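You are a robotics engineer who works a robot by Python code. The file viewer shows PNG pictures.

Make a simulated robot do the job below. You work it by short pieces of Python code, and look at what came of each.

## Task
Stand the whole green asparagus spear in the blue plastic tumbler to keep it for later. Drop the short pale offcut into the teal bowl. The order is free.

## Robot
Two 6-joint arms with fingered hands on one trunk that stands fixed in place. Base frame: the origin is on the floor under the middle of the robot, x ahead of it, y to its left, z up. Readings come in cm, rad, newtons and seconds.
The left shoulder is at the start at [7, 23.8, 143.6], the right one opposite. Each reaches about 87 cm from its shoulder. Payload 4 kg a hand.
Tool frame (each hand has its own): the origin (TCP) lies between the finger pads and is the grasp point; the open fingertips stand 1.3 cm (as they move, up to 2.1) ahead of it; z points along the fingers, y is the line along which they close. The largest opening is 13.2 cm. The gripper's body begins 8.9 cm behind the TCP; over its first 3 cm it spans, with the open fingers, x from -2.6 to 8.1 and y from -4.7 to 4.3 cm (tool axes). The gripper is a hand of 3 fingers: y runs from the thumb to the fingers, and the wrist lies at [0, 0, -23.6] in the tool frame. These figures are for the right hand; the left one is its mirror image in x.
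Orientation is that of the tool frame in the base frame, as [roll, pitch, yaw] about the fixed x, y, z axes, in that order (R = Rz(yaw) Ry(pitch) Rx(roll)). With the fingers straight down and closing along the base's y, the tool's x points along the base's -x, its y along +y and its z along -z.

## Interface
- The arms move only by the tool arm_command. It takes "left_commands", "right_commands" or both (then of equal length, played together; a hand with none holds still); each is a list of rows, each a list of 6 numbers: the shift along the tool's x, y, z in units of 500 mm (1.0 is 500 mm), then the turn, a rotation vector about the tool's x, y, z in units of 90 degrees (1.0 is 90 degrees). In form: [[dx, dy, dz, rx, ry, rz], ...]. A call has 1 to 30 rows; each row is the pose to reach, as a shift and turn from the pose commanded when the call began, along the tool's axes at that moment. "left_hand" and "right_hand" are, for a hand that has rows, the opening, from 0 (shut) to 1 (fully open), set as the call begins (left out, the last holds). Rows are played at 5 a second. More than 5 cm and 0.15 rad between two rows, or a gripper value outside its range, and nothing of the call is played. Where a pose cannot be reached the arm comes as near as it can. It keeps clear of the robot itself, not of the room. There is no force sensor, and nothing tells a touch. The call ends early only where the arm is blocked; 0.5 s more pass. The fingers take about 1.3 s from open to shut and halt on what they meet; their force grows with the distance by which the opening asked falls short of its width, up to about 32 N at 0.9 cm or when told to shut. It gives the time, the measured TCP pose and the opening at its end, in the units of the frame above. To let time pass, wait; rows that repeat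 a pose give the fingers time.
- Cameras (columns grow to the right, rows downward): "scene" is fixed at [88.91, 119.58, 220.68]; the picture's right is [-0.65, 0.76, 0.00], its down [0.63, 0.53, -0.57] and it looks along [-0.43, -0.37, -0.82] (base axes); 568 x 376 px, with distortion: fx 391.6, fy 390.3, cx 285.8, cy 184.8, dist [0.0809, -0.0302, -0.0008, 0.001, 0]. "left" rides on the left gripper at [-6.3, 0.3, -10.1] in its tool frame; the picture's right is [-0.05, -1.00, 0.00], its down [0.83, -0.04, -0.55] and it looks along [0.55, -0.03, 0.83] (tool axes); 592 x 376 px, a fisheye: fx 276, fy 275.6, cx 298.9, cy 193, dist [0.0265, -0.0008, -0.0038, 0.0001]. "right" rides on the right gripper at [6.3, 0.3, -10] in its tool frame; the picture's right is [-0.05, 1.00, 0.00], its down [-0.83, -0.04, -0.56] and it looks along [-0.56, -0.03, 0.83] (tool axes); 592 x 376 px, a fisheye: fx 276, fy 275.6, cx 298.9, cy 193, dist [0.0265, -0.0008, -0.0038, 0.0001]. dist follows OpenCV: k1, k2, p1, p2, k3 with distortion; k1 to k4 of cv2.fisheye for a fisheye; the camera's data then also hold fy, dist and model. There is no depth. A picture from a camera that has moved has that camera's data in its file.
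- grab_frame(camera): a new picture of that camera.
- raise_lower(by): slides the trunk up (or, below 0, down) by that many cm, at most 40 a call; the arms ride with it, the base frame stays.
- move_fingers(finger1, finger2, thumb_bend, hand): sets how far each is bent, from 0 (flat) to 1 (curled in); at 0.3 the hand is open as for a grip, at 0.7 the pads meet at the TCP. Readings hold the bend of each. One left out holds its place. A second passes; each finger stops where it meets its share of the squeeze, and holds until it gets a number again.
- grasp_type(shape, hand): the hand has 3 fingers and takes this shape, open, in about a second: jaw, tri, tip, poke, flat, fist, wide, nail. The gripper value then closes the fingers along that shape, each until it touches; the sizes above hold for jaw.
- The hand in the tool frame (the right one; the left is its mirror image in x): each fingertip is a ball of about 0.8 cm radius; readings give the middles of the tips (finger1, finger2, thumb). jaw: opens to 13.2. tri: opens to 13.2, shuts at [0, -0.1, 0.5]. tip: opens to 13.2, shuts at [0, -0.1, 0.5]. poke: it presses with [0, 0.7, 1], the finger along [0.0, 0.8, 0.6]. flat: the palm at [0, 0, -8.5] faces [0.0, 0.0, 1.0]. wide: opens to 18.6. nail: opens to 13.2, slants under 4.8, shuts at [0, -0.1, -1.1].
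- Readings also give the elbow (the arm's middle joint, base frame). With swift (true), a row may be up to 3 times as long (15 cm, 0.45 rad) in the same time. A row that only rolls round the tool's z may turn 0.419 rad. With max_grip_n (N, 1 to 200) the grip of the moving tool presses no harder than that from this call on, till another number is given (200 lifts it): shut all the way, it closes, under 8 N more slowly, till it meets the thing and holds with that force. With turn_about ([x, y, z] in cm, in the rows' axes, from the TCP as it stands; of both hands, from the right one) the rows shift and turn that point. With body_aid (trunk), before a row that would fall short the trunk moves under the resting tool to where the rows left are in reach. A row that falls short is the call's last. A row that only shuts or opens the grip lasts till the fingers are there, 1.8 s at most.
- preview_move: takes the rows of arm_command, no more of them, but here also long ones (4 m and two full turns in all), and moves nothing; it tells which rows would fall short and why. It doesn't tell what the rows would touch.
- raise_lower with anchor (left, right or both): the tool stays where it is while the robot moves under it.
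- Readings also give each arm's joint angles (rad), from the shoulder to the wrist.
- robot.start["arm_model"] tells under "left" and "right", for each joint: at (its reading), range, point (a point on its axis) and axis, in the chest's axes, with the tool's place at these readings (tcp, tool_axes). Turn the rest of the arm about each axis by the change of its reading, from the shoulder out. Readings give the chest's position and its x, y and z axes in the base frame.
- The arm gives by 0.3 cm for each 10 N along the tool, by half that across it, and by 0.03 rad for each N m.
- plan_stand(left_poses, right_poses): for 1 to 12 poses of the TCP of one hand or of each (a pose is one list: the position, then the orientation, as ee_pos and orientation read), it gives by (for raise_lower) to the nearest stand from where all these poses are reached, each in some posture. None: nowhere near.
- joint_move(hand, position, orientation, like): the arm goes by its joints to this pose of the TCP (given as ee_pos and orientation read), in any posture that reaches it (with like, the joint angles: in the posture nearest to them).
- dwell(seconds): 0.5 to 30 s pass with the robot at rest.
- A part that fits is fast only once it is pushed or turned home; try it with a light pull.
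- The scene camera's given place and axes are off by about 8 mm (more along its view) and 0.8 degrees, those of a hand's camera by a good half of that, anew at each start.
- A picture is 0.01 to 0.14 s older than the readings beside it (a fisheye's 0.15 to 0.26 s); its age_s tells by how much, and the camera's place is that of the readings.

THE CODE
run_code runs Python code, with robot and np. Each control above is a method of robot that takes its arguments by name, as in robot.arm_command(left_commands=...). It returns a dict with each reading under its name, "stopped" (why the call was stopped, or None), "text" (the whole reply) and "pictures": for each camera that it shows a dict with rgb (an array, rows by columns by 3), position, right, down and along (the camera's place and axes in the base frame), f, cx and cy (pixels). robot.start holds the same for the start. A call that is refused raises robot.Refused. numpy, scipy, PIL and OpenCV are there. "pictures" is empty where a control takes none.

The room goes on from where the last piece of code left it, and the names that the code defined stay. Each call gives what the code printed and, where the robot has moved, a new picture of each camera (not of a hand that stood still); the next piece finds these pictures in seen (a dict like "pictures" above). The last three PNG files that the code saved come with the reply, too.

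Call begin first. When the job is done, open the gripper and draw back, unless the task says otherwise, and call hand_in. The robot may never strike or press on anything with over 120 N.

Request:
begin()

```text
The code runs in /workdir/runs/start0.
time: 0.0
left_ee_pos: [35.79, 37.0, 131.04]
left_orientation: [3.141, -0.003, -3.141]
left_width: 13.19
left_shape: jaw
left_bend: [0.3, 0.3, 0.3]
left_fingertips: [[-1.16, 7.46, 0.5], [1.18, 7.33, 0.42], [-0.05, -7.52, 0.42]]
left_joint angles: [0.145, 2.065, 0.0, 2.234, -1.087, 1.393, -0.988]
left_elbow: [7.8, 52.18, 158.99]
right_ee_pos: [65.75, -23.71, 116.1]
right_orientation: [-3.14, -0.001, -3.14]
right_width: 13.21
right_shape: jaw
right_bend: [0.3, 0.3, 0.3]
right_fingertips: [[1.15, 7.4, 0.51], [-1.12, 7.4, 0.48], [0.02, -7.5, 0.48]]
right_joint angles: [1.002, 0.0, 0.0, 1.018, 0.0, -2.018, -1.571]
right_elbow: [35.56, -24.13, 128.59]
trunk travel left (down, up): [-88.1, 5.9]
chest position: [0.45, 0.12, 143.47]
chest axes: [[1.0, 0.0, -0.0027], [0.0, 1.0, -0.0009], [0.0027, 0.0009, 1.0]]
at 0 s; pictures: scene, right, left
```

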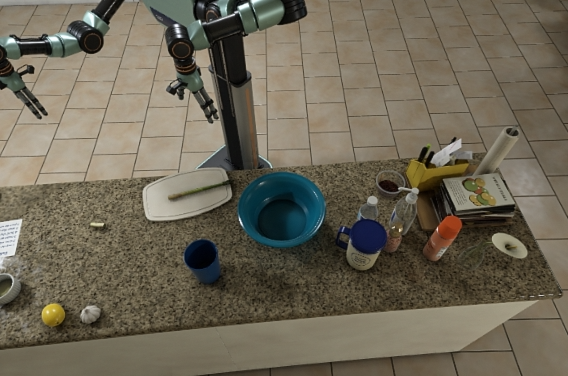

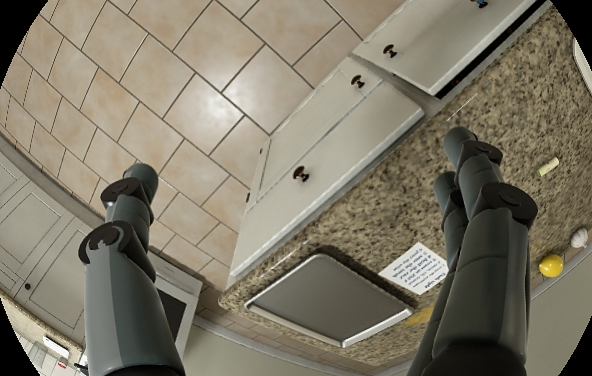

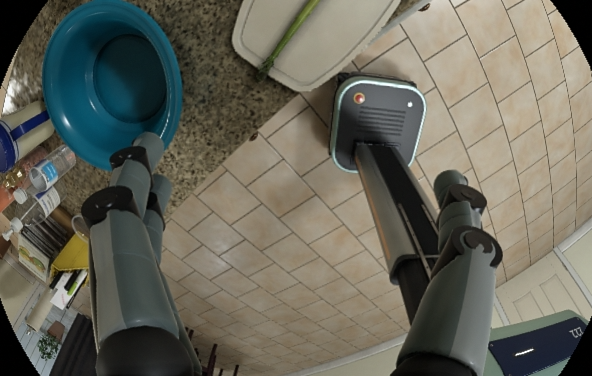

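```python
import cv2, json
from PIL import Image
from scipy.spatial.transform import Rotation as Rot
S=robot.start
print(S.keys())
for k,v in S['pictures'].items():
    print(k,{a:(b if a!='rgb' else b.shape) for a,b in v.items()})
print(S['arm_model'])
def up(p,name,box=None,s=3):
    im=p['rgb']
    if box: im=im[box[1]:box[3],box[0]:box[2]]
    im=cv2.resize(im,None,fx=s,fy=s,interpolation=cv2.INTER_CUBIC)
    Image.fromarray(im).save(name)
up(S['pictures']['scene'],'a.png',(60,140,360,340),5)
up(S['pictures']['left'],'b.png',None,2.5)
up(S['pictures']['right'],'c.png',None,2.5)
```

```text
dict_keys(['stopped', 'text', 'time', 'left_ee_pos', 'left_orientation', 'left_width', 'left_shape', 'left_bend', 'left_fingertips', 'left_joint angles', 'left_elbow', 'right_ee_pos', 'right_orientation', 'right_width', 'right_shape', 'right_bend', 'right_fingertips', 'right_joint angles', 'right_elbow', 'trunk travel left (down, up)', 'chest position', 'chest axes', 'pictures', 'arm_model'])
scene {'position': array([ 88.91, 119.58, 220.68]), 'right': array([-0.6467,  0.7628,  0.    ]), 'down': array([ 0.6275,  0.532 , -0.5685]), 'along': array([-0.4336, -0.3676, -0.8227]), 'f': 391.6, 'cx': 285.8, 'cy': 184.8, 'fy': 390.3, 'dist': array([ 0.0809, -0.0302, -0.0008,  0.001 ,  0.    ]), 'model': 'radial', 'age_s': 0.022, 'rgb': (376, 568, 3)}
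right {'position': array([ 59.33, -23.35, 126.02]), 'right': array([ 0.0527,  0.9986, -0.0015]), 'down': array([ 0.8308, -0.0431,  0.5549]), 'along': array([ 0.554 , -0.0305, -0.8319]), 'f': 276.0, 'cx': 298.9, 'cy': 193.0, 'fy': 275.6, 'dist': array([ 0.0265, -0.0008, -0.0038,  0.0001]), 'model': 'fisheye', 'age_s': 0.207, 'rgb': (376, 592, 3)}
left {'position': array([ 42.23,  37.38, 141.05]), 'right': array([ 0.0515, -0.9987,  0.0013]), 'down': array([-0.8302, -0.0422,  0.556 ]), 'along': array([-0.5551, -0.0298, -0.8312]), 'f': 276.0, 'cx': 298.9, 'cy': 193.0, 'fy': 275.6, 'dist': array([ 0.0265, -0.0008, -0.0038,  0.0001]), 'model': 'fisheye', 'age_s': 0.221, 'rgb': (376, 592, 3)}
{'left': {'at': [0.14416, 2.06455, 0.0, 2.23402, -1.08804, 1.39312, -0.98768], 'range': [[-1.15192, 2.96706], [-0.40143, 2.56563], [0.0, 0.0], [0.03491, 2.51327], [-2.86234, 2.86234], [-2.00713, 2.00713], [-3.00197, 3.00197]], 'point': [[6.62, 16.66, 0.08], [6.62, 23.64, 0.08], [5.95, 32.11, 4.6], [7.36, 51.85, 15.57], [17.32, 48.46, 15.19], [34.95, 36.83, 11.47], [34.98, 36.84, 5.97]], 'axis': [[0.0, -1.0, -0.0009], [0.9892, -0.0001, 0.1463], [0.0, 0.0, 0.0], [0.1289, 0.4747, -0.8707], [-0.8223, 0.5419, 0.1738], [0.5508, 0.8346, 0.0033], [-0.0043, -0.0011, 1.0]], 'slides': [False, False, False, False, False, False, False], 'tcp': [35.06, 36.86, -12.17], 'tool_axes': [[-1.0, 0.0001, -0.0043], [0.0001, 1.0, 0.0011], [0.0043, 0.0011, -1.0]]}, 'right': {'at': [1.00269, 0.00017, 0.0, 1.01718, 0.0, -2.01812, -1.57062], 'range': [[-1.15192, 2.96706], [-0.40143, 2.56563], [0.0, 0.0], [0.03491, 2.51327], [-2.86234, 2.86234], [-2.00713, 2.00713], [-3.00197, 3.00197]], 'point': [[6.62, -16.91, 0.05], [6.62, -23.89, 0.04], [14.74, -23.89, -5.11], [35.29, -23.88, -14.61], [45.68, -23.88, -12.89], [64.97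, -23.89, -3.53], [65.0, -23.89, -9.03]], 'axis': [[0.0, -1.0, -0.0009], [-0.5358, 0.0007, -0.8443], [0.0, 0.0, 0.0], [-0.0001, -1.0, -0.0008], [0.8997, -0.0004, 0.4365], [-0.0001, -1.0, -0.0009], [0.0044, 0.0009, -1.0]], 'slides': [False, False, False, False, False, False, False], 'tcp': [65.08, -23.87, -27.16], 'tool_axes': [[-1.0, 0.0002, -0.0044], [0.0002, 1.0, 0.0009], [0.0044, 0.0009, -1.0]]}}
at 0 s; pictures: a.png, b.png, c.png
```

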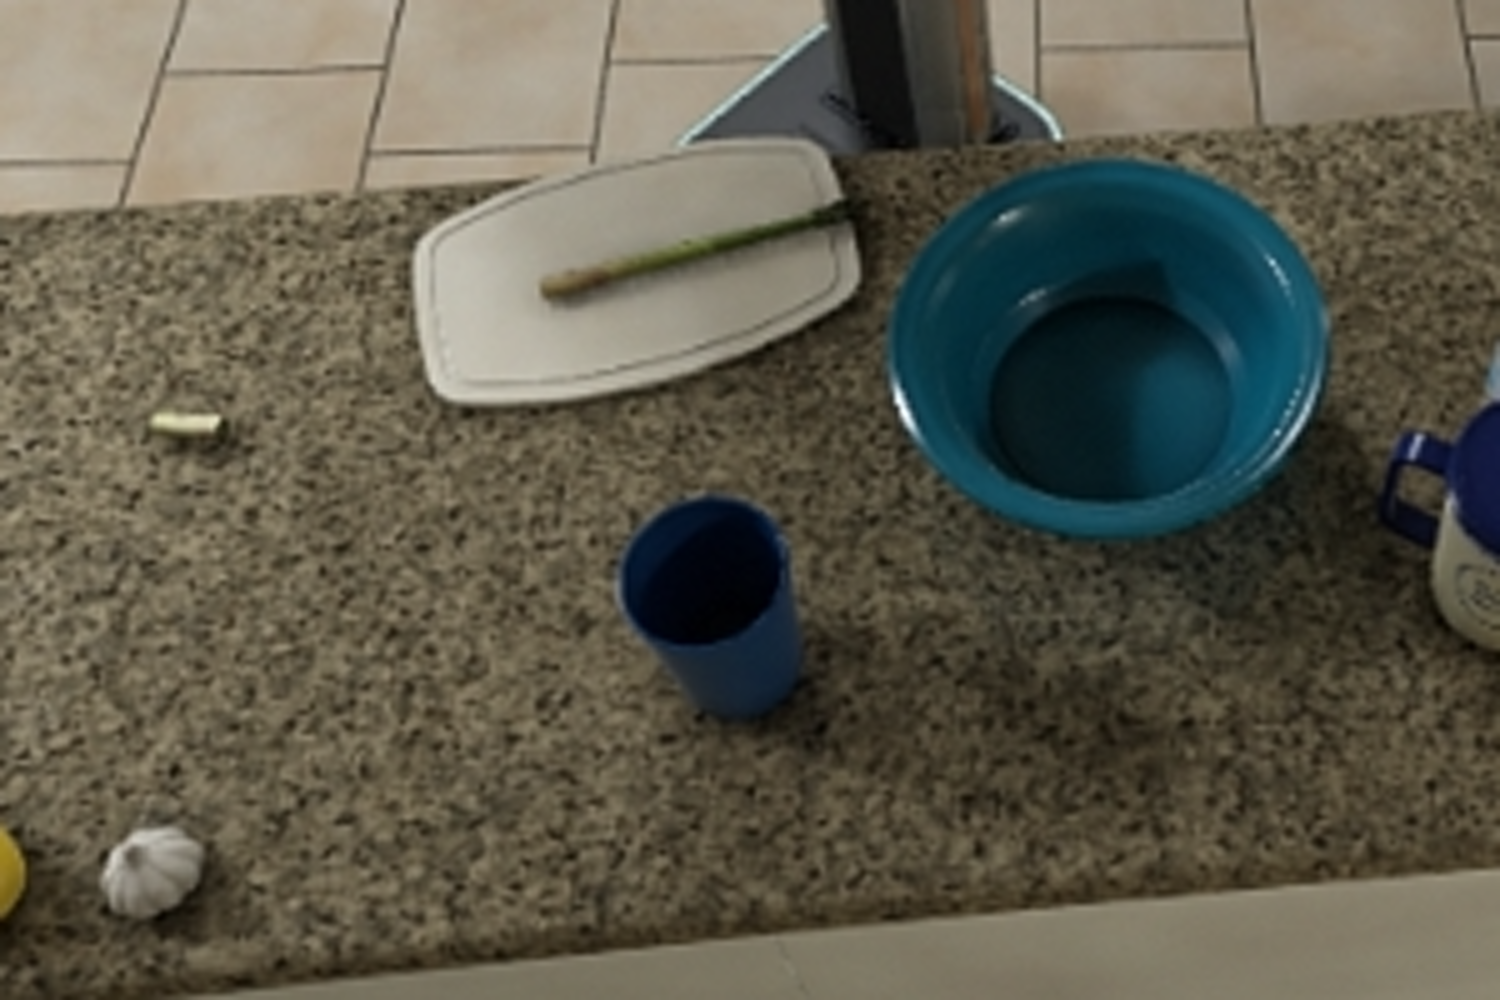

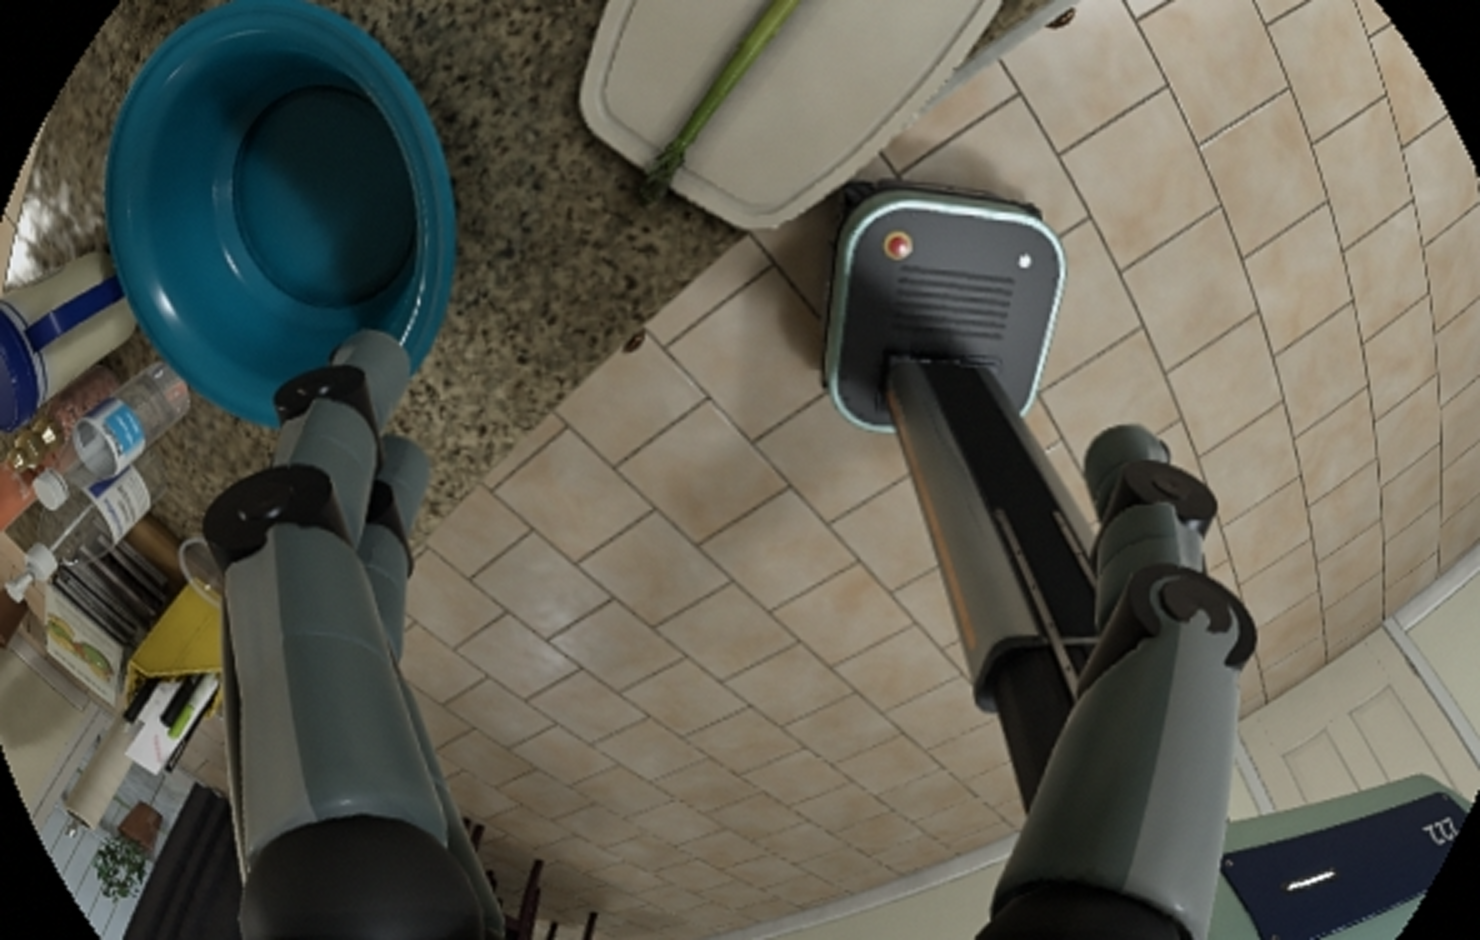

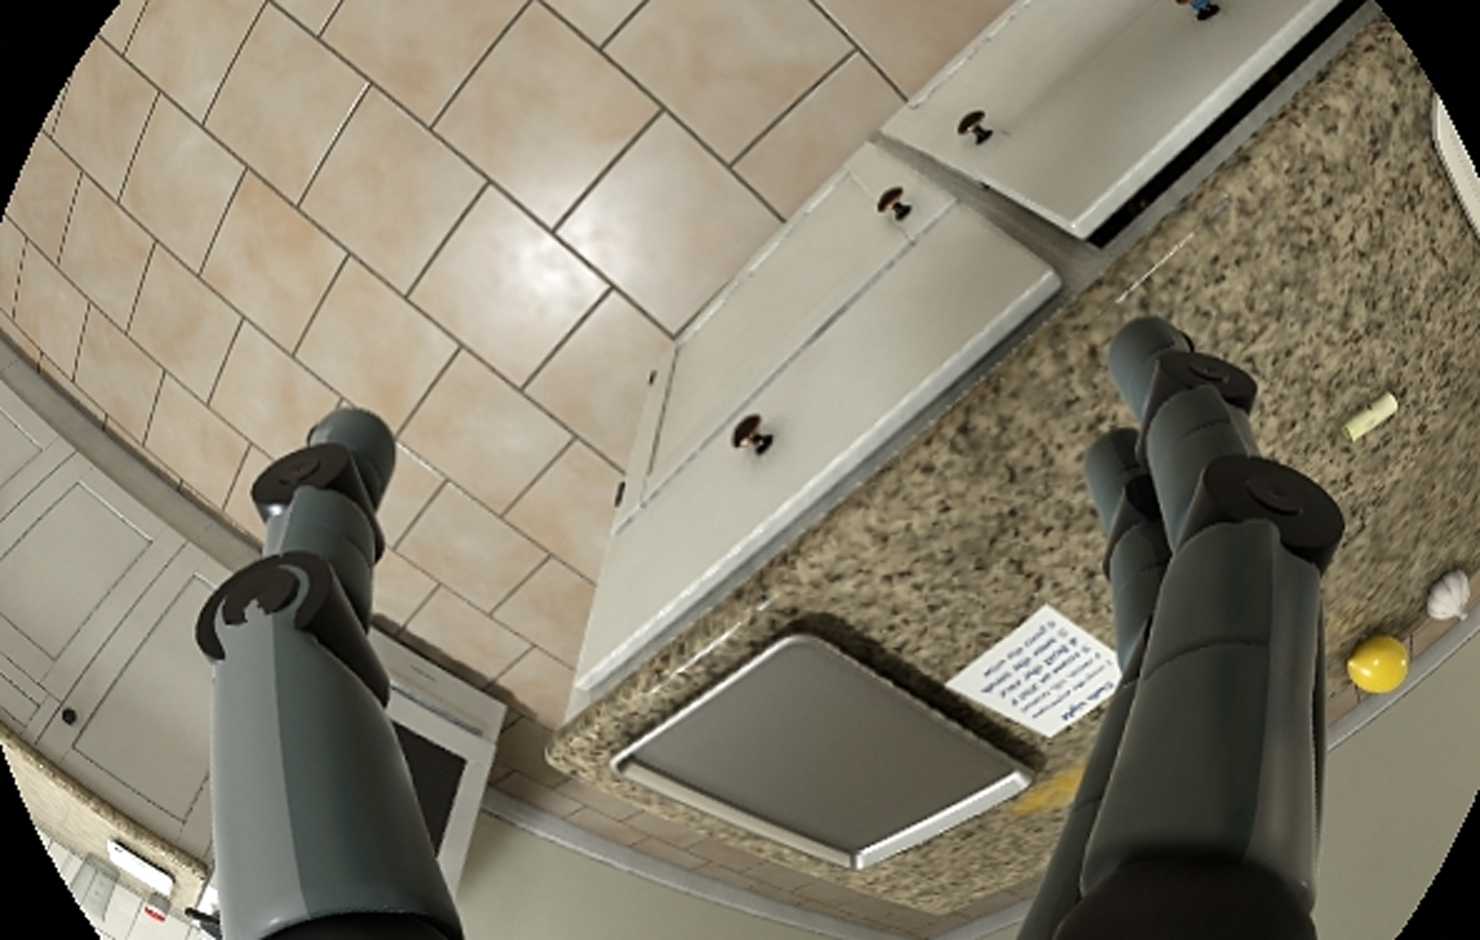

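```python
def Kof(p): return np.array([[p['f'],0,p['cx']],[0,p['fy'],p['cy']],[0,0,1.]])
def Rc(p): return np.array([p['right'],p['down'],p['along']]).T
def ray(p,u,v):
    pt=np.array([[[u,v]]],float)
    if p['model']=='fisheye':
        x=(u-p['cx'])/p['f']; y=(v-p['cy'])/p['fy']; r=np.hypot(x,y); k=p['dist']; th=r
        for _ in range(20): th=r/(1+k[0]*th**2+k[1]*th**4+k[2]*th**6+k[3]*th**8)
        d=np.array([np.sin(th)*x/max(r,1e-9),np.sin(th)*y/max(r,1e-9),np.cos(th)])
    else:
        n=cv2.undistortPoints(pt,Kof(p),np.array(p['dist'],float))[0,0]; d=np.array([n[0],n[1],1.])
    d=Rc(p)@d
    return np.array(p['position'],float), d/np.linalg.norm(d)
def proj(p,X):
    X=np.atleast_2d(np.array(X,float)); c=(X-p['position'])@Rc(p)
    if p['model']=='fisheye':
        r=np.hypot(c[:,0],c[:,1]); th=np.arctan2(r,c[:,2]); k=p['dist']
        td=th*(1+k[0]*th**2+k[1]*th**4+k[2]*th**6+k[3]*th**8)
        return np.c_[p['cx']+p['f']*td*c[:,0]/r, p['cy']+p['fy']*td*c[:,1]/r]
    o,_=cv2.projectPoints(c,np.zeros(3),np.zeros(3),Kof(p),np.array(p['dist'],float))
    return o[:,0]
def onz(p,u,v,z):
    o,d=ray(p,u,v); return o+d*(z-o[2])/d[2]
def tri(*obs):
    A=np.zeros((3,3));b=np.zeros(3);rs=[]
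    for p,u,v in obs:
        o,d=ray(p,u,v);M=np.eye(3)-np.outer(d,d);A+=M;b+=M@o;rs.append((o,M))
    X=np.linalg.solve(A,b)
    return X,[round(float(np.linalg.norm(M@(X-o))),2) for o,M in rs]
np.set_printoptions(precision=2,suppress=True)
sc,L0,R0=[S['pictures'][k] for k in('scene','left','right')]
def A_(x,y): return (60+(x+.5)/5-.5,140+(y+.5)/5-.5)
def B_(x,y): return ((x+.5)/2.5-.5,(y+.5)/2.5-.5)
print('offcut',tri((sc,*A_(187,424)),(R0,*B_(1370,417))))
print('garlic',tri((sc,*A_(152,872)),(R0,*B_(1449,594))))
print('tip',tri((sc,*A_(860,208)),(L0,*B_(648,198))))
print('bowl bottom',tri((sc,*A_(1112,400)),(L0,*B_(335,196))))
for z in (88,90,92):
    print(z,'butt',onz(sc,*A_(545,290),z+2),'tip',onz(sc,*A_(860,208),z+2),'cup base',onz(sc,*A_(742,660),z),'rim',onz(sc,*A_(705,570),z+14))
```

```text
offcut (array([78.96, 21.18, 92.37]), [0.68, 0.68])
garlic (array([99.37, 47.91, 93.3 ]), [0.47, 0.47])
tip (array([33.28, 43.92, 91.21]), [0.2, 0.2])
bowl bottom (array([33.67, 70.4 , 89.71]), [0.44, 0.44])
88 butt [54.62 29.93 90.  ] tip [32.96 43.18 90.  ] cup base [65.53 63.53 88.  ] rim [ 65.29  63.04 102.  ]
90 butt [55.15 31.3  92.  ] tip [33.82 44.35 92.  ] cup base [65.89 64.37 90.  ] rim [ 65.69  64.   104.  ]
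92 butt [55.67 32.67 94.  ] tip [34.68 45.51 94.  ] cup base [66.24 65.22 92.  ] rim [ 66.09  64.95 106.  ]
at 0 s; pictures: none, as the robot has not moved
```

```python
from scipy.optimize import least_squares
AM=S['arm_model']
state=dict(S)
def RR(o): return Rot.from_euler('xyz',o).as_matrix()
def EU(R): return Rot.from_matrix(R).as_euler('xyz')
def pose(h): return np.array(state[h+'_ee_pos'],float),RR(state[h+'_orientation'])
def fk(h,q,dz=0,full=False):
    m=AM[h]; R=np.eye(3); t=np.zeros(3); pts=[]
    for i in range(7):
        a=np.array(m['axis'][i]); p=np.array(m['point'][i]); pts.append(R@p+t)
        if np.linalg.norm(a)<.5: continue
        Ri=Rot.from_rotvec(a/np.linalg.norm(a)*(q[i]-m['at'][i])).as_matrix()
        t=t+R@(p-Ri@p); R=R@Ri
    C=np.array(state['chest axes']).T; c=np.array(state['chest position'])+[0,0,dz]
    P=C@(R@np.array(m['tcp'])+t)+c; Rt=C@R@np.array(m['tool_axes']).T
    if full: return P,Rt,np.array([C@x+c for x in pts])
    return P,Rt
IDX=[0,1,3,4,5,6]
def ik(h,P,R,q0,dz=0):
    rg=np.array(AM[h]['range'])[IDX]
    def f(x):
        q=np.zeros(7);q[IDX]=x;p,r=fk(h,q,dz)
        return np.r_[p-P,30*Rot.from_matrix(r@R.T).as_rotvec()]
    x0=np.clip(np.array(q0)[IDX],rg[:,0]+1e-3,rg[:,1]-1e-3)
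    s=least_squares(f,x0,bounds=(rg[:,0],rg[:,1]),max_nfev=60)
    q=np.zeros(7);q[IDX]=s.x
    return q,np.linalg.norm(s.fun)
def allik(h,P,R,dz=0,n=14):
    rg=np.array(AM[h]['range']);out=[];g=np.random.default_rng(0)
    for i in range(n):
        q,e=ik(h,P,R,g.uniform(rg[:,0],rg[:,1]+1e-9),dz)
        if e<.2 and not any(np.abs(q-o).max()<.05 for o in out): out.append(q)
    return out
def down(yaw_deg,tilt=0):
    # tool x points to yaw; tilt>0 leans tool z toward tool +x
    return Rot.from_euler('z',yaw_deg,degrees=True).as_matrix()@np.diag([1.,-1,-1])@Rot.from_euler('y',tilt,degrees=True).as_matrix()
print(fk('left',S['left_joint angles']))
for name,P,R in [('pickA',[43,39,92],down(-31)),('pickB',[43,39,92],down(149)),('offA',[79,21,92],down(-45)),('offB',[79,21,92],down(135))]:
    for dz in (0,-15):
        print(name,dz,allik('left',np.array(P),R,dz))
```

```text
(array([ 35.48,  36.96, 131.2 ]), array([[-1.,  0.,  0.],
       [ 0.,  1., -0.],
       [-0., -0., -1.]]))
pickA 0 [array([ 0.04,  0.48,  0.  ,  1.63,  0.48, -1.67, -2.08]), array([ 0.04,  0.48,  0.  ,  1.63, -2.66,  1.67,  1.06])]
pickA -15 [array([-0.84,  2.44,  0.  ,  1.93, -1.11,  0.5 ,  1.52]), array([ 0.15,  0.7 ,  0.  ,  1.93,  0.77, -1.99, -1.86]), array([ 0.15,  0.7 ,  0.  ,  1.93, -2.37,  1.99,  1.28])]
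pickB 0 [array([ 0.04,  0.48,  0.  ,  1.63, -2.66,  1.67, -2.08]), array([ 0.04,  0.48,  0.  ,  1.63,  0.48, -1.67,  1.06])]
pickB -15 [array([-0.84,  2.44,  0.  ,  1.93, -1.11,  0.5 , -1.62]), array([ 0.15,  0.7 ,  0.  ,  1.93,  0.77, -1.99,  1.28]), array([-0.84,  2.44,  0.  ,  1.93,  2.04, -0.5 ,  1.52]), array([ 0.15,  0.7 ,  0.  ,  1.93, -2.37,  1.99, -1.86])]
offA 0 []
offA -15 []
offB 0 []
offB -15 []
at 0 s; pictures: none, as the robot has not moved
```

```python
cmd={h:pose(h) for h in('left','right')}
def upd(r,sync=None):
    for k,v in r.items():
        if k not in('pictures','text'): state[k]=v
    if r.get('stopped'): print('STOPPED',r['stopped'])
    if sync: cmd[sync]=pose(sync)
    return r
def show(h='left'):
    print('t',state['time'],'pos',state[h+'_ee_pos'],'ori',state[h+'_orientation'],'w',state[h+'_width'],'q',state[h+'_joint angles'],'elbow',state[h+'_elbow'],'chest z',state['chest position'][2])
def interp(P0,R0,P1,R1,step=3.,ang=.12):
    rv=Rot.from_matrix(R0.T@R1).as_rotvec()
    n=max(1,int(np.ceil(max(np.linalg.norm(P1-P0)/step,np.linalg.norm(rv)/ang))))
    return [(P0+(P1-P0)*i/n,R0@Rot.from_rotvec(rv*i/n).as_matrix()) for i in range(1,n+1)]
def torows(h,ps):
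    P0,R0=cmd[h]
    return [list(map(float,np.r_[R0.T@(P-P0)/50,Rot.from_matrix(R0.T@R).as_rotvec()/(np.pi/2)])) for P,R in ps]
def play(h,ps,**kw):
    r=None
    for i in range(0,len(ps),30):
        ch=ps[i:i+30]
        r=robot.arm_command(**{h+'_commands':torows(h,ch)},**kw); upd(r)
        cmd[h]=ch[-1]
        P,R=pose(h); e=np.linalg.norm(P-ch[-1][0]); ea=np.linalg.norm(Rot.from_matrix(R.T@ch[-1][1]).as_rotvec())
        if r.get('stopped') or e>1 or ea>.05:
            print('OFF',e,ea); print(r['text']); cmd[h]=pose(h); break
    return r
def go(h,P,R=None,step=3.,ang=.12,**kw):
    P0,R0=cmd[h]
    return play(h,interp(P0,R0,np.array(P,float),R0 if R is None else R,step,ang),**kw)
def simpath(h,wps,q=None,start=None,dz=0,verbose=True):
    q=np.array(state[h+'_joint angles']) if q is None else q
    P0,R0=cmd[h] if start is None else start
    for P,R in wps:
        mx=0;me=0
        for p,r in interp(P0,R0,np.array(P,float),R):
            q2,e=ik(h,p,r,q,dz); mx=max(mx,np.abs(q2-q).max()); me=max(me,e); q=q2
        pts=fk(h,q,dz,True)[2]
        if verbose: print(np.array(P,float),'q',q,'maxdq %.2f err %.2f'%(mx,me),'elbow',pts[3],'wrist',pts[5])
        P0,R0=np.array(P,float),R
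    return q
simpath('left',[([52,36,120],down(180))])
print(robot.preview_move(left_commands=torows('left',[(np.array([52,36,120.]),down(180))]))['text'])
r=go('left',[52,36,120],down(180)); show()
L1=r['pictures']['left']; up(L1,'a.png',None,2.5)
```

```text
[ 52.  36. 120.] q [-0.6   2.57  0.    1.78 -0.61  0.74 -1.46] maxdq 0.21 err 3.48 elbow [ 24.77  41.22 163.96] wrist [ 48.94  39.2  143.58]
left hand would fall short: row 1 (row 1: joint 2 at its end (1 is at the shoulder); short by 7.5 cm and 0.0 rad; no clear posture reaches the last pose from here; it does with the tool turned by [-0.262, 0.0, 0.0] rad about the base axes; with body_aid the robot looks for a place from which the rows are in reach)
left fingertips at the last pose, as now bent (base frame): [[53.0, 43.4, 119.7], [50.6, 43.4, 119.7], [51.8, 28.5, 119.8]]
OFF 7.5690620290759965 0.002624818180650035
time: 5.4
left_ee_pos: [45.71, 36.71, 124.15]
left_orientation: [-3.141, 0.002, 3.14]
left_width: 13.19
left_shape: jaw
left_bend: [0.3, 0.3, 0.3]
left_fingertips: [[-1.16, 7.46, 0.5], [1.18, 7.33, 0.42], [-0.05, -7.52, 0.42]]
left_joint angles: [-0.403, 2.55, 0.0, 1.958, -0.744, 0.855, -1.29]
left_elbow: [20.12, 41.18, 167.33]
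left hand out of reach, approached as far as the arm can: row 5 (row 5: joint 2 at its end (1 is at the shoulder); short by 1.8 cm and 0.0 rad)
right_ee_pos: [65.75, -23.77, 116.07]
right_orientation: [-3.14, -0.001, -3.14]
right_width: 13.21
right_shape: jaw
right_bend: [0.3, 0.3, 0.3]
right_fingertips: [[1.15, 7.4, 0.51], [-1.12, 7.4, 0.48], [0.02, -7.5, 0.48]]
right_joint angles: [1.002, 0.0, 0.0, 1.021, 0.0, -2.021, -1.571]
right_elbow: [35.56, -24.13, 128.59]
left joints allow a turn about the tool's z of: [1.571, -4.189]
trunk travel left (down, up): [-88.1, 5.9]
chest position: [0.55, 0.09, 143.64]
chest axes: [[1.0, -0.0001, -0.0033], [0.0001, 1.0, -0.0005], [0.0033, 0.0005, 1.0]]
t 5.4 pos [45.71, 36.71, 124.15] ori [-3.141, 0.002, 3.14] w 13.19 q [-0.403, 2.55, 0.0, 1.958, -0.744, 0.855, -1.29] elbow [20.12, 41.18, 167.33] chest z 143.64
Traceback (most recent call last):
  File "code4", line 45, in <module>
    L1=r['pictures']['left']; up(L1,'a.png',None,2.5)
       ~~~~~~~~~~~~~^^^^^^^^
KeyError: 'left'
at 5 s; pictures: scene, left
```

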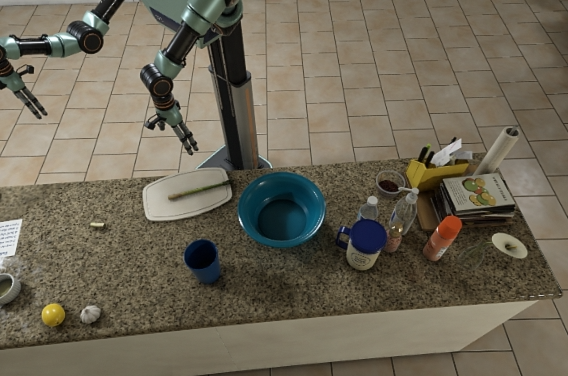

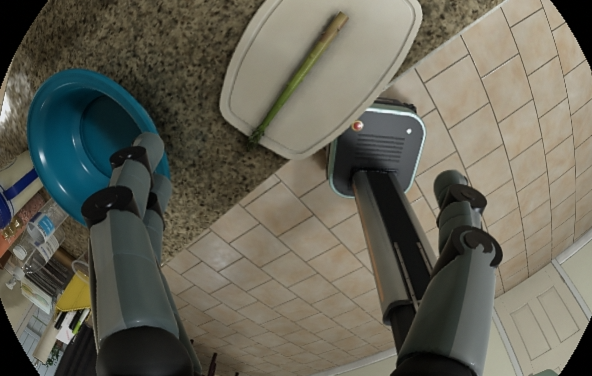

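```python
L1=seen['left']; up(L1,'a.png',(180,0,440,190),5)
def horiz(az,pitch=0):
    # tool z toward azimuth az, pitched down by pitch; tool x down
    z=Rot.from_euler('z',az,degrees=True).apply([np.cos(np.radians(pitch)),0,-np.sin(np.radians(pitch))])
    y=Rot.from_euler('z',az,degrees=True).apply([0,1,0]); x=np.cross(y,z)
    return np.array([x,y,z]).T
print(horiz(35))
for dz in (0,-10):
  for az in (0,35,70):
    for z in (108,124):
        print(dz,az,z,allik('left',np.array([65.7,64,z]),horiz(az,5),dz,10))
```

```text
[[ 0.   -0.57  0.82]
 [ 0.    0.82  0.57]
 [-1.    0.    0.  ]]
0 0 108 [array([ 0.48,  0.72,  0.  ,  0.51,  2.57, -0.71, -0.48]), array([ 0.47,  0.72,  0.  ,  0.51, -0.57,  0.7 ,  2.67])]
0 0 124 [array([ 0.19,  1.03,  0.  ,  1.18,  2.36, -0.34,  0.2 ]), array([ 0.19,  1.03,  0.  ,  1.18, -0.78,  0.34, -2.94])]
0 35 108 [array([0.28, 0.56, 0.  , 1.04, 1.86, 0.34, 0.3 ]), array([ 0.28,  0.56,  0.  ,  1.04, -1.28, -0.34, -2.84])]
0 35 124 [array([ 0.23,  0.8 ,  0.  ,  1.5 , -0.36, -0.62,  2.7 ]), array([ 0.23,  0.8 ,  0.  ,  1.5 ,  2.78,  0.61, -0.44])]
0 70 108 [array([ 0.75,  0.3 ,  0.  ,  0.45, -1.48, -0.95, -2.79]), array([0.75, 0.3 , 0.  , 0.46, 1.66, 0.95, 0.35])]
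0 70 124 [array([ 0.62,  0.39,  0.  ,  1.16,  2.12,  1.11, -0.31])]
-10 0 108 [array([ 0.24,  0.91,  0.  ,  1.03,  2.48, -0.42, -0.07])]
-10 0 124 [array([ 0.2 ,  1.23,  0.  ,  1.32,  2.08, -0.31,  0.69]), array([ 0.2 ,  1.23,  0.  ,  1.32, -1.06,  0.31, -2.45])]
-10 35 108 [array([ 0.22,  0.7 ,  0.  ,  1.37, -0.59, -0.5 ,  2.85]), array([ 0.22,  0.71,  0.  ,  1.37,  2.55,  0.5 , -0.29])]
-10 35 124 [array([ 0.33,  0.93,  0.  ,  1.62, -0.09, -0.79,  2.51]), array([-0.71,  2.21,  0.  ,  1.62, -0.04, -0.88, -2.2 ])]
-10 70 108 [array([ 0.61,  0.36,  0.  ,  1.01,  2.01,  1.04, -0.13])]
-10 70 124 [array([ 0.73,  0.43,  0.  ,  1.3 ,  2.25,  1.2 , -0.56])]
at 5 s; pictures: a.png
```

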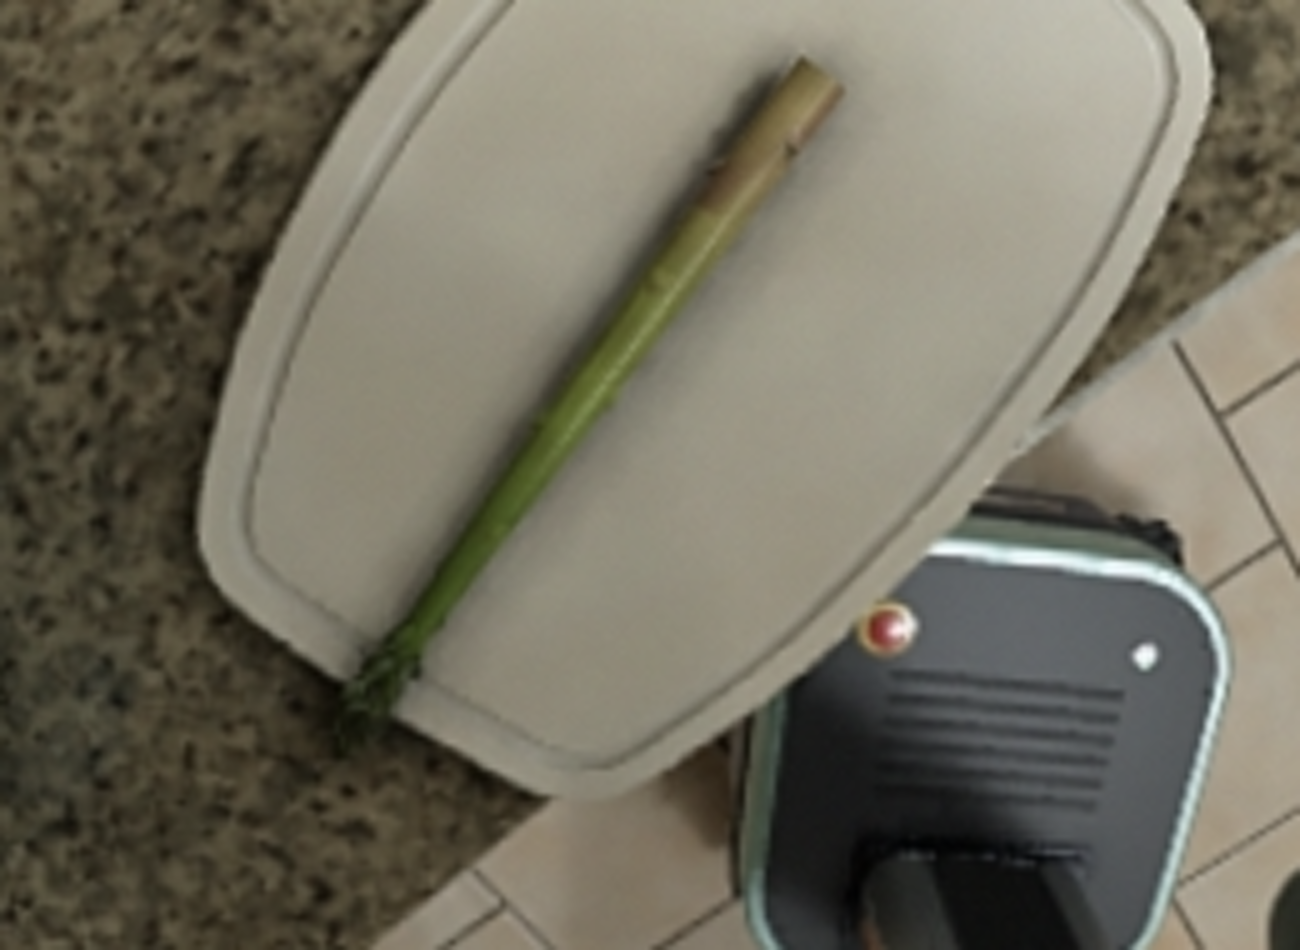

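```python
qn=np.array([0.5,0.3,0,1.0,0,-1.,1.5])
for az,p in [(-50,35),(-50,40),(-50,45),(-50,50),(-40,50),(-30,55),(-20,60),(0,60),(0,65),(40,50),(40,55)]:
    out=[]
    for dz in (-10,-15,-20,-25,-30):
        q,e=ik('left',np.array([79,21,92.]),horiz(az,p),qn,dz); 
        out.append('%d:%.1f'%(dz,e))
        if e<.1: 
            pts=fk('left',q,dz,True)[2]; out.append(str(q)+str(pts[3])); break
    print(az,p,out)
print(allik('left',np.array([62,30,115.]),horiz(-30,60),0,10))
```

```text
-50 35 ['-10:2.5', '-15:0.8', '-20:0.0', '[ 1.04  0.2   0.    0.47  1.01 -1.12  0.27][ 35.77  30.04 110.32]']
-50 40 ['-10:2.4', '-15:0.8', '-20:0.0', '[ 1.09  0.18  0.    0.43  0.9  -1.14  0.33][ 36.45  29.51 111.61]']
-50 45 ['-10:2.4', '-15:1.0', '-20:0.0', '[ 1.16  0.16  0.    0.34  0.79 -1.14  0.36][ 37.38  28.88 113.8 ]']
-50 50 ['-10:2.6', '-15:1.3', '-20:0.2', '-25:0.0', '[ 1.2   0.15  0.    0.46  0.65 -1.3   0.51][ 37.84  28.37 110.06]']
-40 50 ['-10:1.0', '-15:0.0', '[ 1.05  0.11  0.    0.44  0.62 -1.04  0.59][ 36.33  27.38 115.54]']
-30 55 ['-10:0.3', '-15:0.0', '[ 1.    0.07  0.    0.58  0.4  -1.08  0.9 ][ 35.74  25.9  114.01]']
-20 60 ['-10:0.4', '-15:0.0', '[ 1.04  0.02  0.    0.55  0.21 -1.1   1.16][ 36.32  24.43 115.04]']
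0 60 ['-10:0.0', '[ 1.07 -0.04  0.    0.33 -0.05 -0.88  1.62][ 36.64  22.34 120.79]']
0 65 ['-10:1.1', '-15:0.0', '[ 1.17 -0.04  0.    0.31 -0.04 -1.05  1.62][ 37.86  22.34 119.05]']
40 50 ['-10:1.7', '-15:0.3', '-20:0.0', '[ 1.08 -0.21  0.    0.53 -0.66 -1.19  2.55][ 36.27  17.14 111.59]']
40 55 ['-10:2.1', '-15:0.8', '-20:0.0', '[ 1.2  -0.18  0.    0.34 -0.56 -1.17  2.55][ 37.67  17.89 115.16]']
[array([ 0.52,  0.4 ,  0.  ,  1.68, -2.49,  1.71, -1.96]), array([ 0.52,  0.4 ,  0.  ,  1.68,  0.65, -1.71,  1.19])]
at 5 s; pictures: none, as the robot has not moved
```

```python
P=np.array([66,30,120.]);R=horiz(-30,45)
q,e=ik('left',P,R,qn);print(q,e)
r=robot.joint_move(hand='left',position=list(P),orientation=list(EU(R)),like=list(q)); upd(r); cmd['left']=(P,R); show()
```

```text
[ 0.53  0.47  0.    1.67  0.83 -1.46  1.19] 1.5129555839141876e-10
t 11.4 pos [65.89, 29.95, 119.99] ori [-3.139, 0.785, 2.615] w 13.19 q [0.531, 0.48, 0.0, 1.681, 0.838, -1.471, 1.196] elbow [24.07, 38.59, 120.45] chest z 143.64
at 11 s; pictures: scene, left
```

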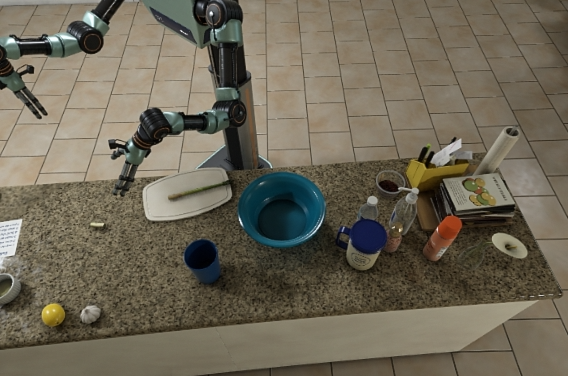

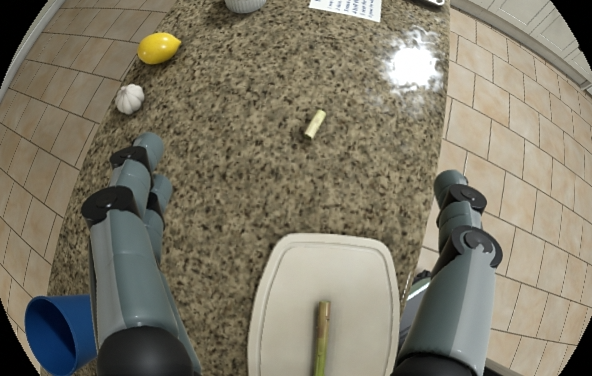

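```python
L2=seen['left']
for sh in ('tip','tri','nail'):
    r=robot.grasp_type(shape=sh,hand='left'); upd(r); print(sh,state['left_fingertips'],state['left_width'],state['left_bend'])
    r=robot.arm_command(left_commands=[[0]*6],left_hand=0.25); upd(r); print('  .25',state['left_fingertips'],state['left_width'],state['left_bend'])
    r=robot.arm_command(left_commands=[[0]*6],left_hand=0.1); upd(r); print('  .1',state['left_fingertips'],state['left_width'],state['left_bend'])
    up(robot.grab_frame(camera='left')['pictures']['left'],sh+'.png',None,2)
```

```text
tip [[-1.16, 7.46, 0.5], [1.18, 7.33, 0.42], [-0.05, -7.52, 0.42]] 13.19 [0.3, 0.3, 0.3]
  .25 [[-1.2, 2.29, 0.42], [1.21, 2.15, 0.34], [-0.05, -2.39, 0.39]] 3.1 [0.62, 0.62, 0.61]
  .1 [[-1.12, 1.26, 0.47], [1.2, 1.32, 0.56], [-0.07, -1.44, 0.33]] 1.12 [0.67, 0.67, 0.67]
tri [[-1.22, 7.2, 0.6], [1.15, 7.16, 0.55], [-0.02, -7.24, 0.45]] 12.47 [0.31, 0.31, 0.33]
  .25 [[-1.22, 2.44, 0.51], [1.14, 2.42, 0.55], [0.05, -2.57, 0.33]] 3.14 [0.6, 0.6, 0.61]
  .1 [[-1.2, 1.28, 0.55], [1.16, 1.34, 0.5], [-0.02, -1.22, 0.26]] 1.08 [0.67, 0.67, 0.67]
nail [[-1.18, 7.21, 0.55], [1.23, 7.18, 0.61], [0.03, -7.34, 0.49]] 13.19 [0.31, 0.31, 0.32]
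  .25 [[-1.2, 2.34, -1.08], [1.2, 2.29, -1.14], [0.01, -2.63, -1.07]] 3.29 [0.66, 0.66, 0.48]
  .1 [[-1.19, 1.39, -1.09], [1.19, 1.37, -1.09], [-0.01, -1.5, -1.29]] 1.32 [0.72, 0.72, 0.55]
at 26 s; pictures: scene, left, tip.png, tri.png, nail.png
```

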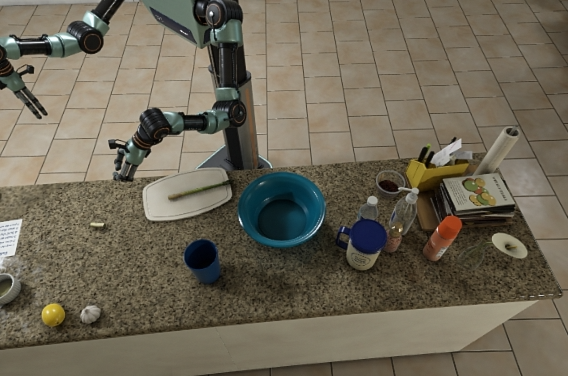

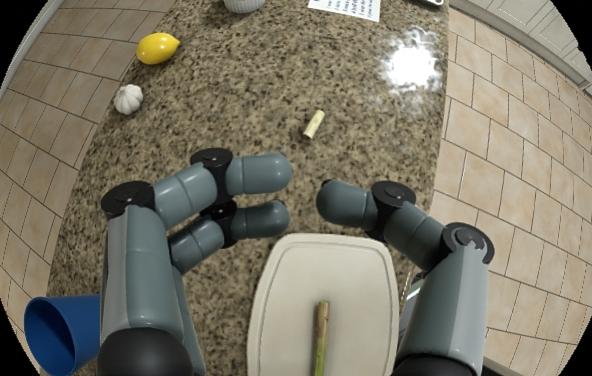

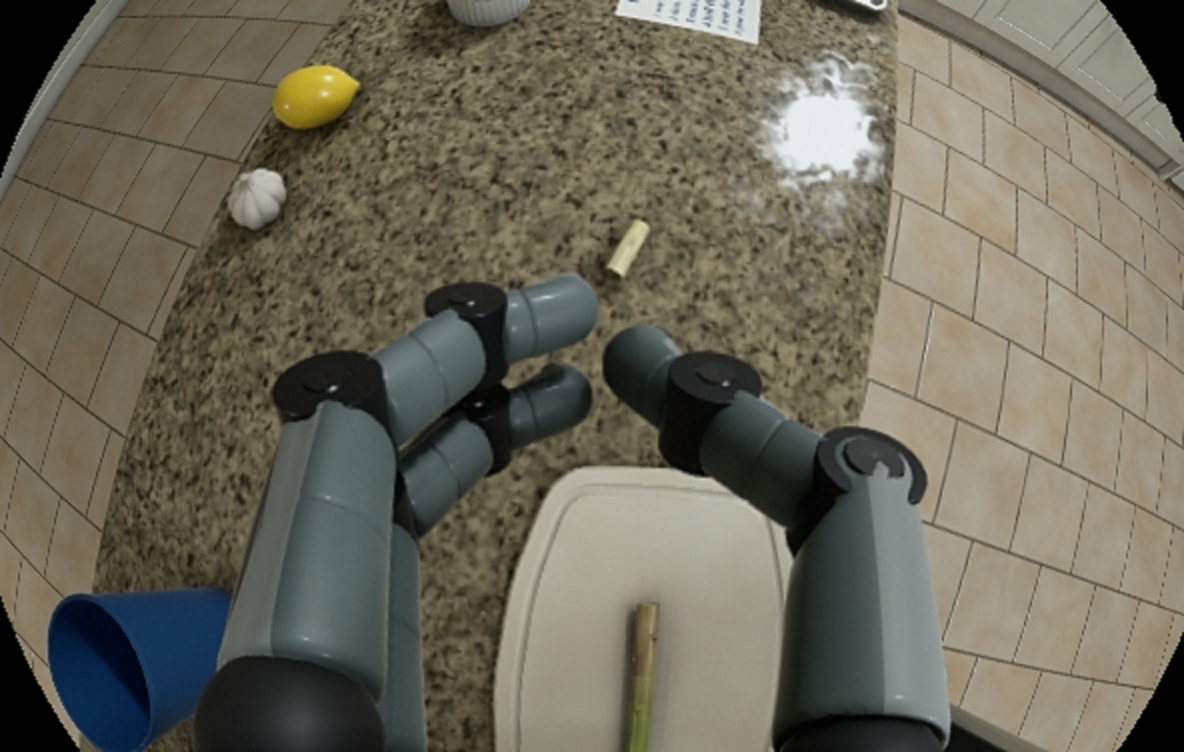

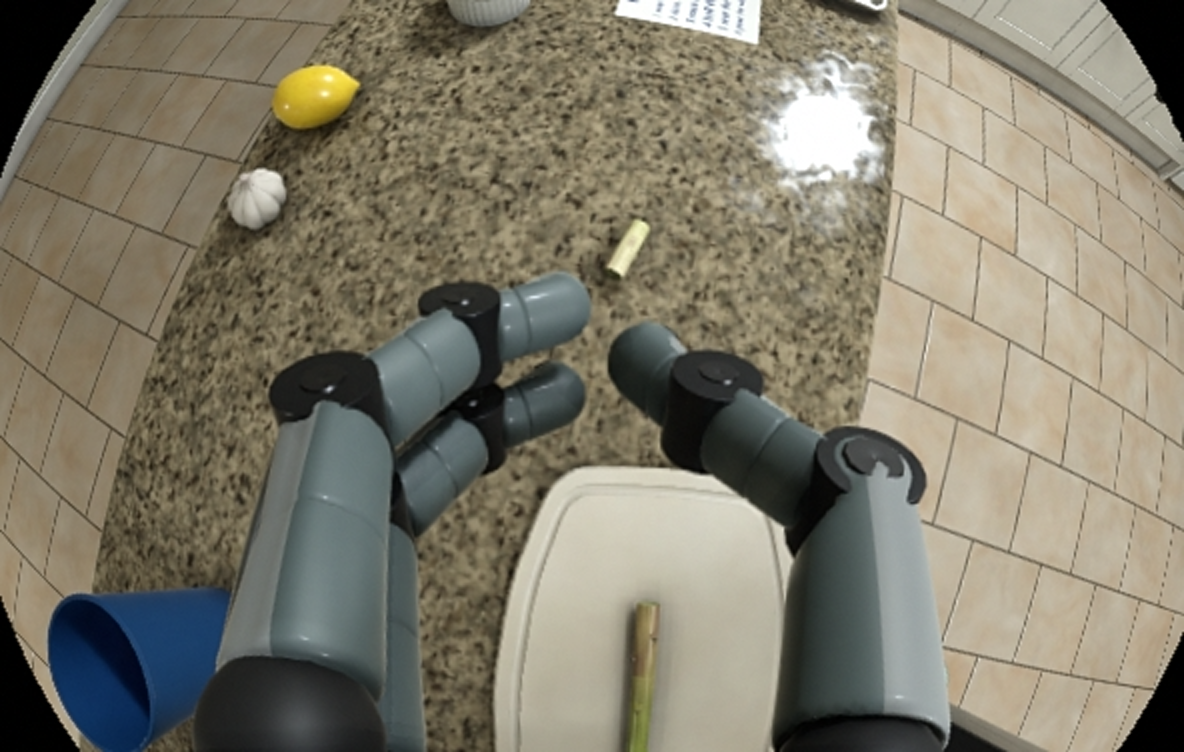

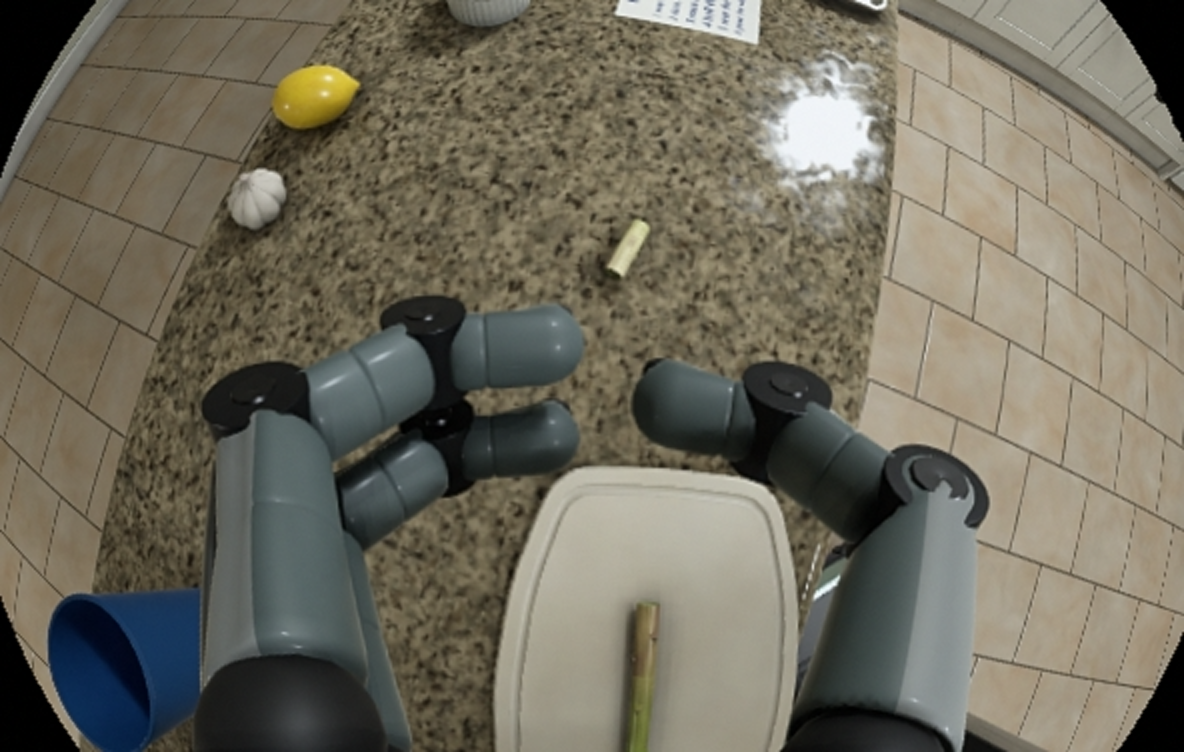

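```python
r=robot.grasp_type(shape='jaw',hand='left'); upd(r)
views=[([72,26,112],horiz(-30,42)),([70,14,112],horiz(0,42)),([66,30,112],horiz(-10,55)),([62,42,116],horiz(10,55)),([68,58,120],horiz(35,42)),([56,58,122],horiz(60,45)),([50,38,112],horiz(0,60))]
simpath('left',views)
```

```text
[ 72.  26. 112.] q [ 0.57  0.27  0.    1.36  0.69 -1.22  0.99] maxdq 0.09 err 0.00 elbow [ 26.38  32.26 119.28] wrist [ 56.79  34.79 127.82]
[ 70.  14. 112.] q [ 0.43 -0.29  0.    1.58 -0.28 -1.17  1.57] maxdq 0.21 err 0.00 elbow [ 22.68  14.72 116.94] wrist [ 52.43  14.01 127.82]
[ 66.  30. 112.] q [ 0.48  0.26  0.    1.64  0.36 -1.51  1.44] maxdq 0.11 err 0.00 elbow [ 24.11  32.11 117.61] wrist [ 52.65  32.36 131.37]
[ 62.  42. 116.] q [ 0.42  0.58  0.    1.76  0.47 -1.55  1.82] maxdq 0.08 err 0.00 elbow [ 20.8   41.26 120.35] wrist [ 48.65  39.65 135.37]
[ 68.  58. 120.] q [ 0.62  0.63  0.    1.38  0.19 -1.27  2.02] maxdq 0.09 err 0.00 elbow [ 24.6   42.61 124.26] wrist [ 53.61  47.93 135.82]
[ 56.  58. 122.] q [ 0.44  0.74  0.    1.75  0.08 -1.73  2.49] maxdq 0.11 err 0.00 elbow [ 19.9   45.39 123.53] wrist [ 47.64  43.53 138.72]
[ 50.  38. 112.] q [-0.02  0.94  0.    2.14  0.77 -1.4   2.02] maxdq 0.11 err 0.00 elbow [  9.75  49.56 124.63] wrist [ 38.18  38.   132.48]
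at 27 s; pictures: scene, left
```

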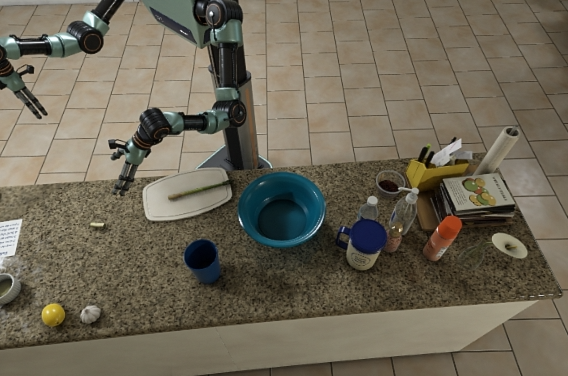

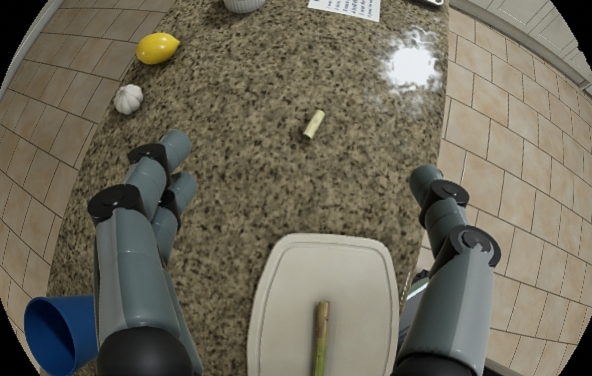

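```python
V=[]
def snap(h='left',keep=True):
    robot.dwell(seconds=0.5)
    r=robot.grab_frame(camera=h); upd(r); p=dict(r['pictures'][h]); p['tool']=pose(h); p['tips']=np.array(state[h+'_fingertips'])
    if keep: V.append(p)
    return p
snap()
for P,R in views:
    go('left',P,R); snap()
show()
def mosaic(ps,name,cols=2,s=1.3):
    ims=[cv2.resize(p['rgb'],None,fx=s,fy=s,interpolation=cv2.INTER_CUBIC) for p in ps]
    while len(ims)%cols: ims.append(ims[0]*0)
    Image.fromarray(np.vstack([np.hstack(ims[i:i+cols]) for i in range(0,len(ims),cols)])).save(name)
mosaic(V[:4],'a.png');mosaic(V[4:],'b.png')
```

```text
OFF 1.7975538934897053 0.07539020542735028
time: 31.1
left_ee_pos: [70.22, 15.78, 112.12]
left_orientation: [-3.138, 0.834, 3.069]
left_width: 13.17
left_shape: jaw
left_bend: [0.3, 0.3, 0.3]
left_fingertips: [[-1.14, 7.36, 0.45], [1.25, 7.38, 0.52], [0.03, -7.48, 0.44]]
left_joint angles: [0.435, -0.201, 0.0, 1.614, -0.134, -1.215, 1.489]
left_elbow: [22.97, 17.39, 116.34]
left hand out of reach, approached as far as the arm can: row 5 (row 5: the arm would meet the robot's body; short by 1.9 cm and 0.07 rad)
right_ee_pos: [65.82, -23.84, 116.02]
right_orientation: [-3.141, -0.001, -3.14]
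right_width: 13.21
right_shape: jaw
right_bend: [0.3, 0.3, 0.3]
right_fingertips: [[1.15, 7.4, 0.51], [-1.12, 7.4, 0.48], [0.02, -7.5, 0.48]]
right_joint angles: [1.002, 0.0, 0.0, 1.023, 0.0, -2.021, -1.571]
right_elbow: [35.56, -24.13, 128.59]
left joints allow a turn about the tool's z of: [4.363, -1.396]
trunk travel left (down, up): [-88.1, 5.9]
chest position: [0.4, -0.09, 143.5]
chest axes: [[1.0, 0.0001, -0.0034], [-0.0001, 1.0, 0.0001], [0.0034, -0.0001, 1.0]]
t 42.6 pos [50.29, 38.06, 111.94] ori [3.139, 0.528, 3.137] w 13.17 q [-0.023, 0.935, 0.0, 2.14, 0.766, -1.4, 2.023] elbow [9.94, 49.31, 124.57] chest z 143.54
at 43 s; pictures: scene, left, a.png, b.png
```

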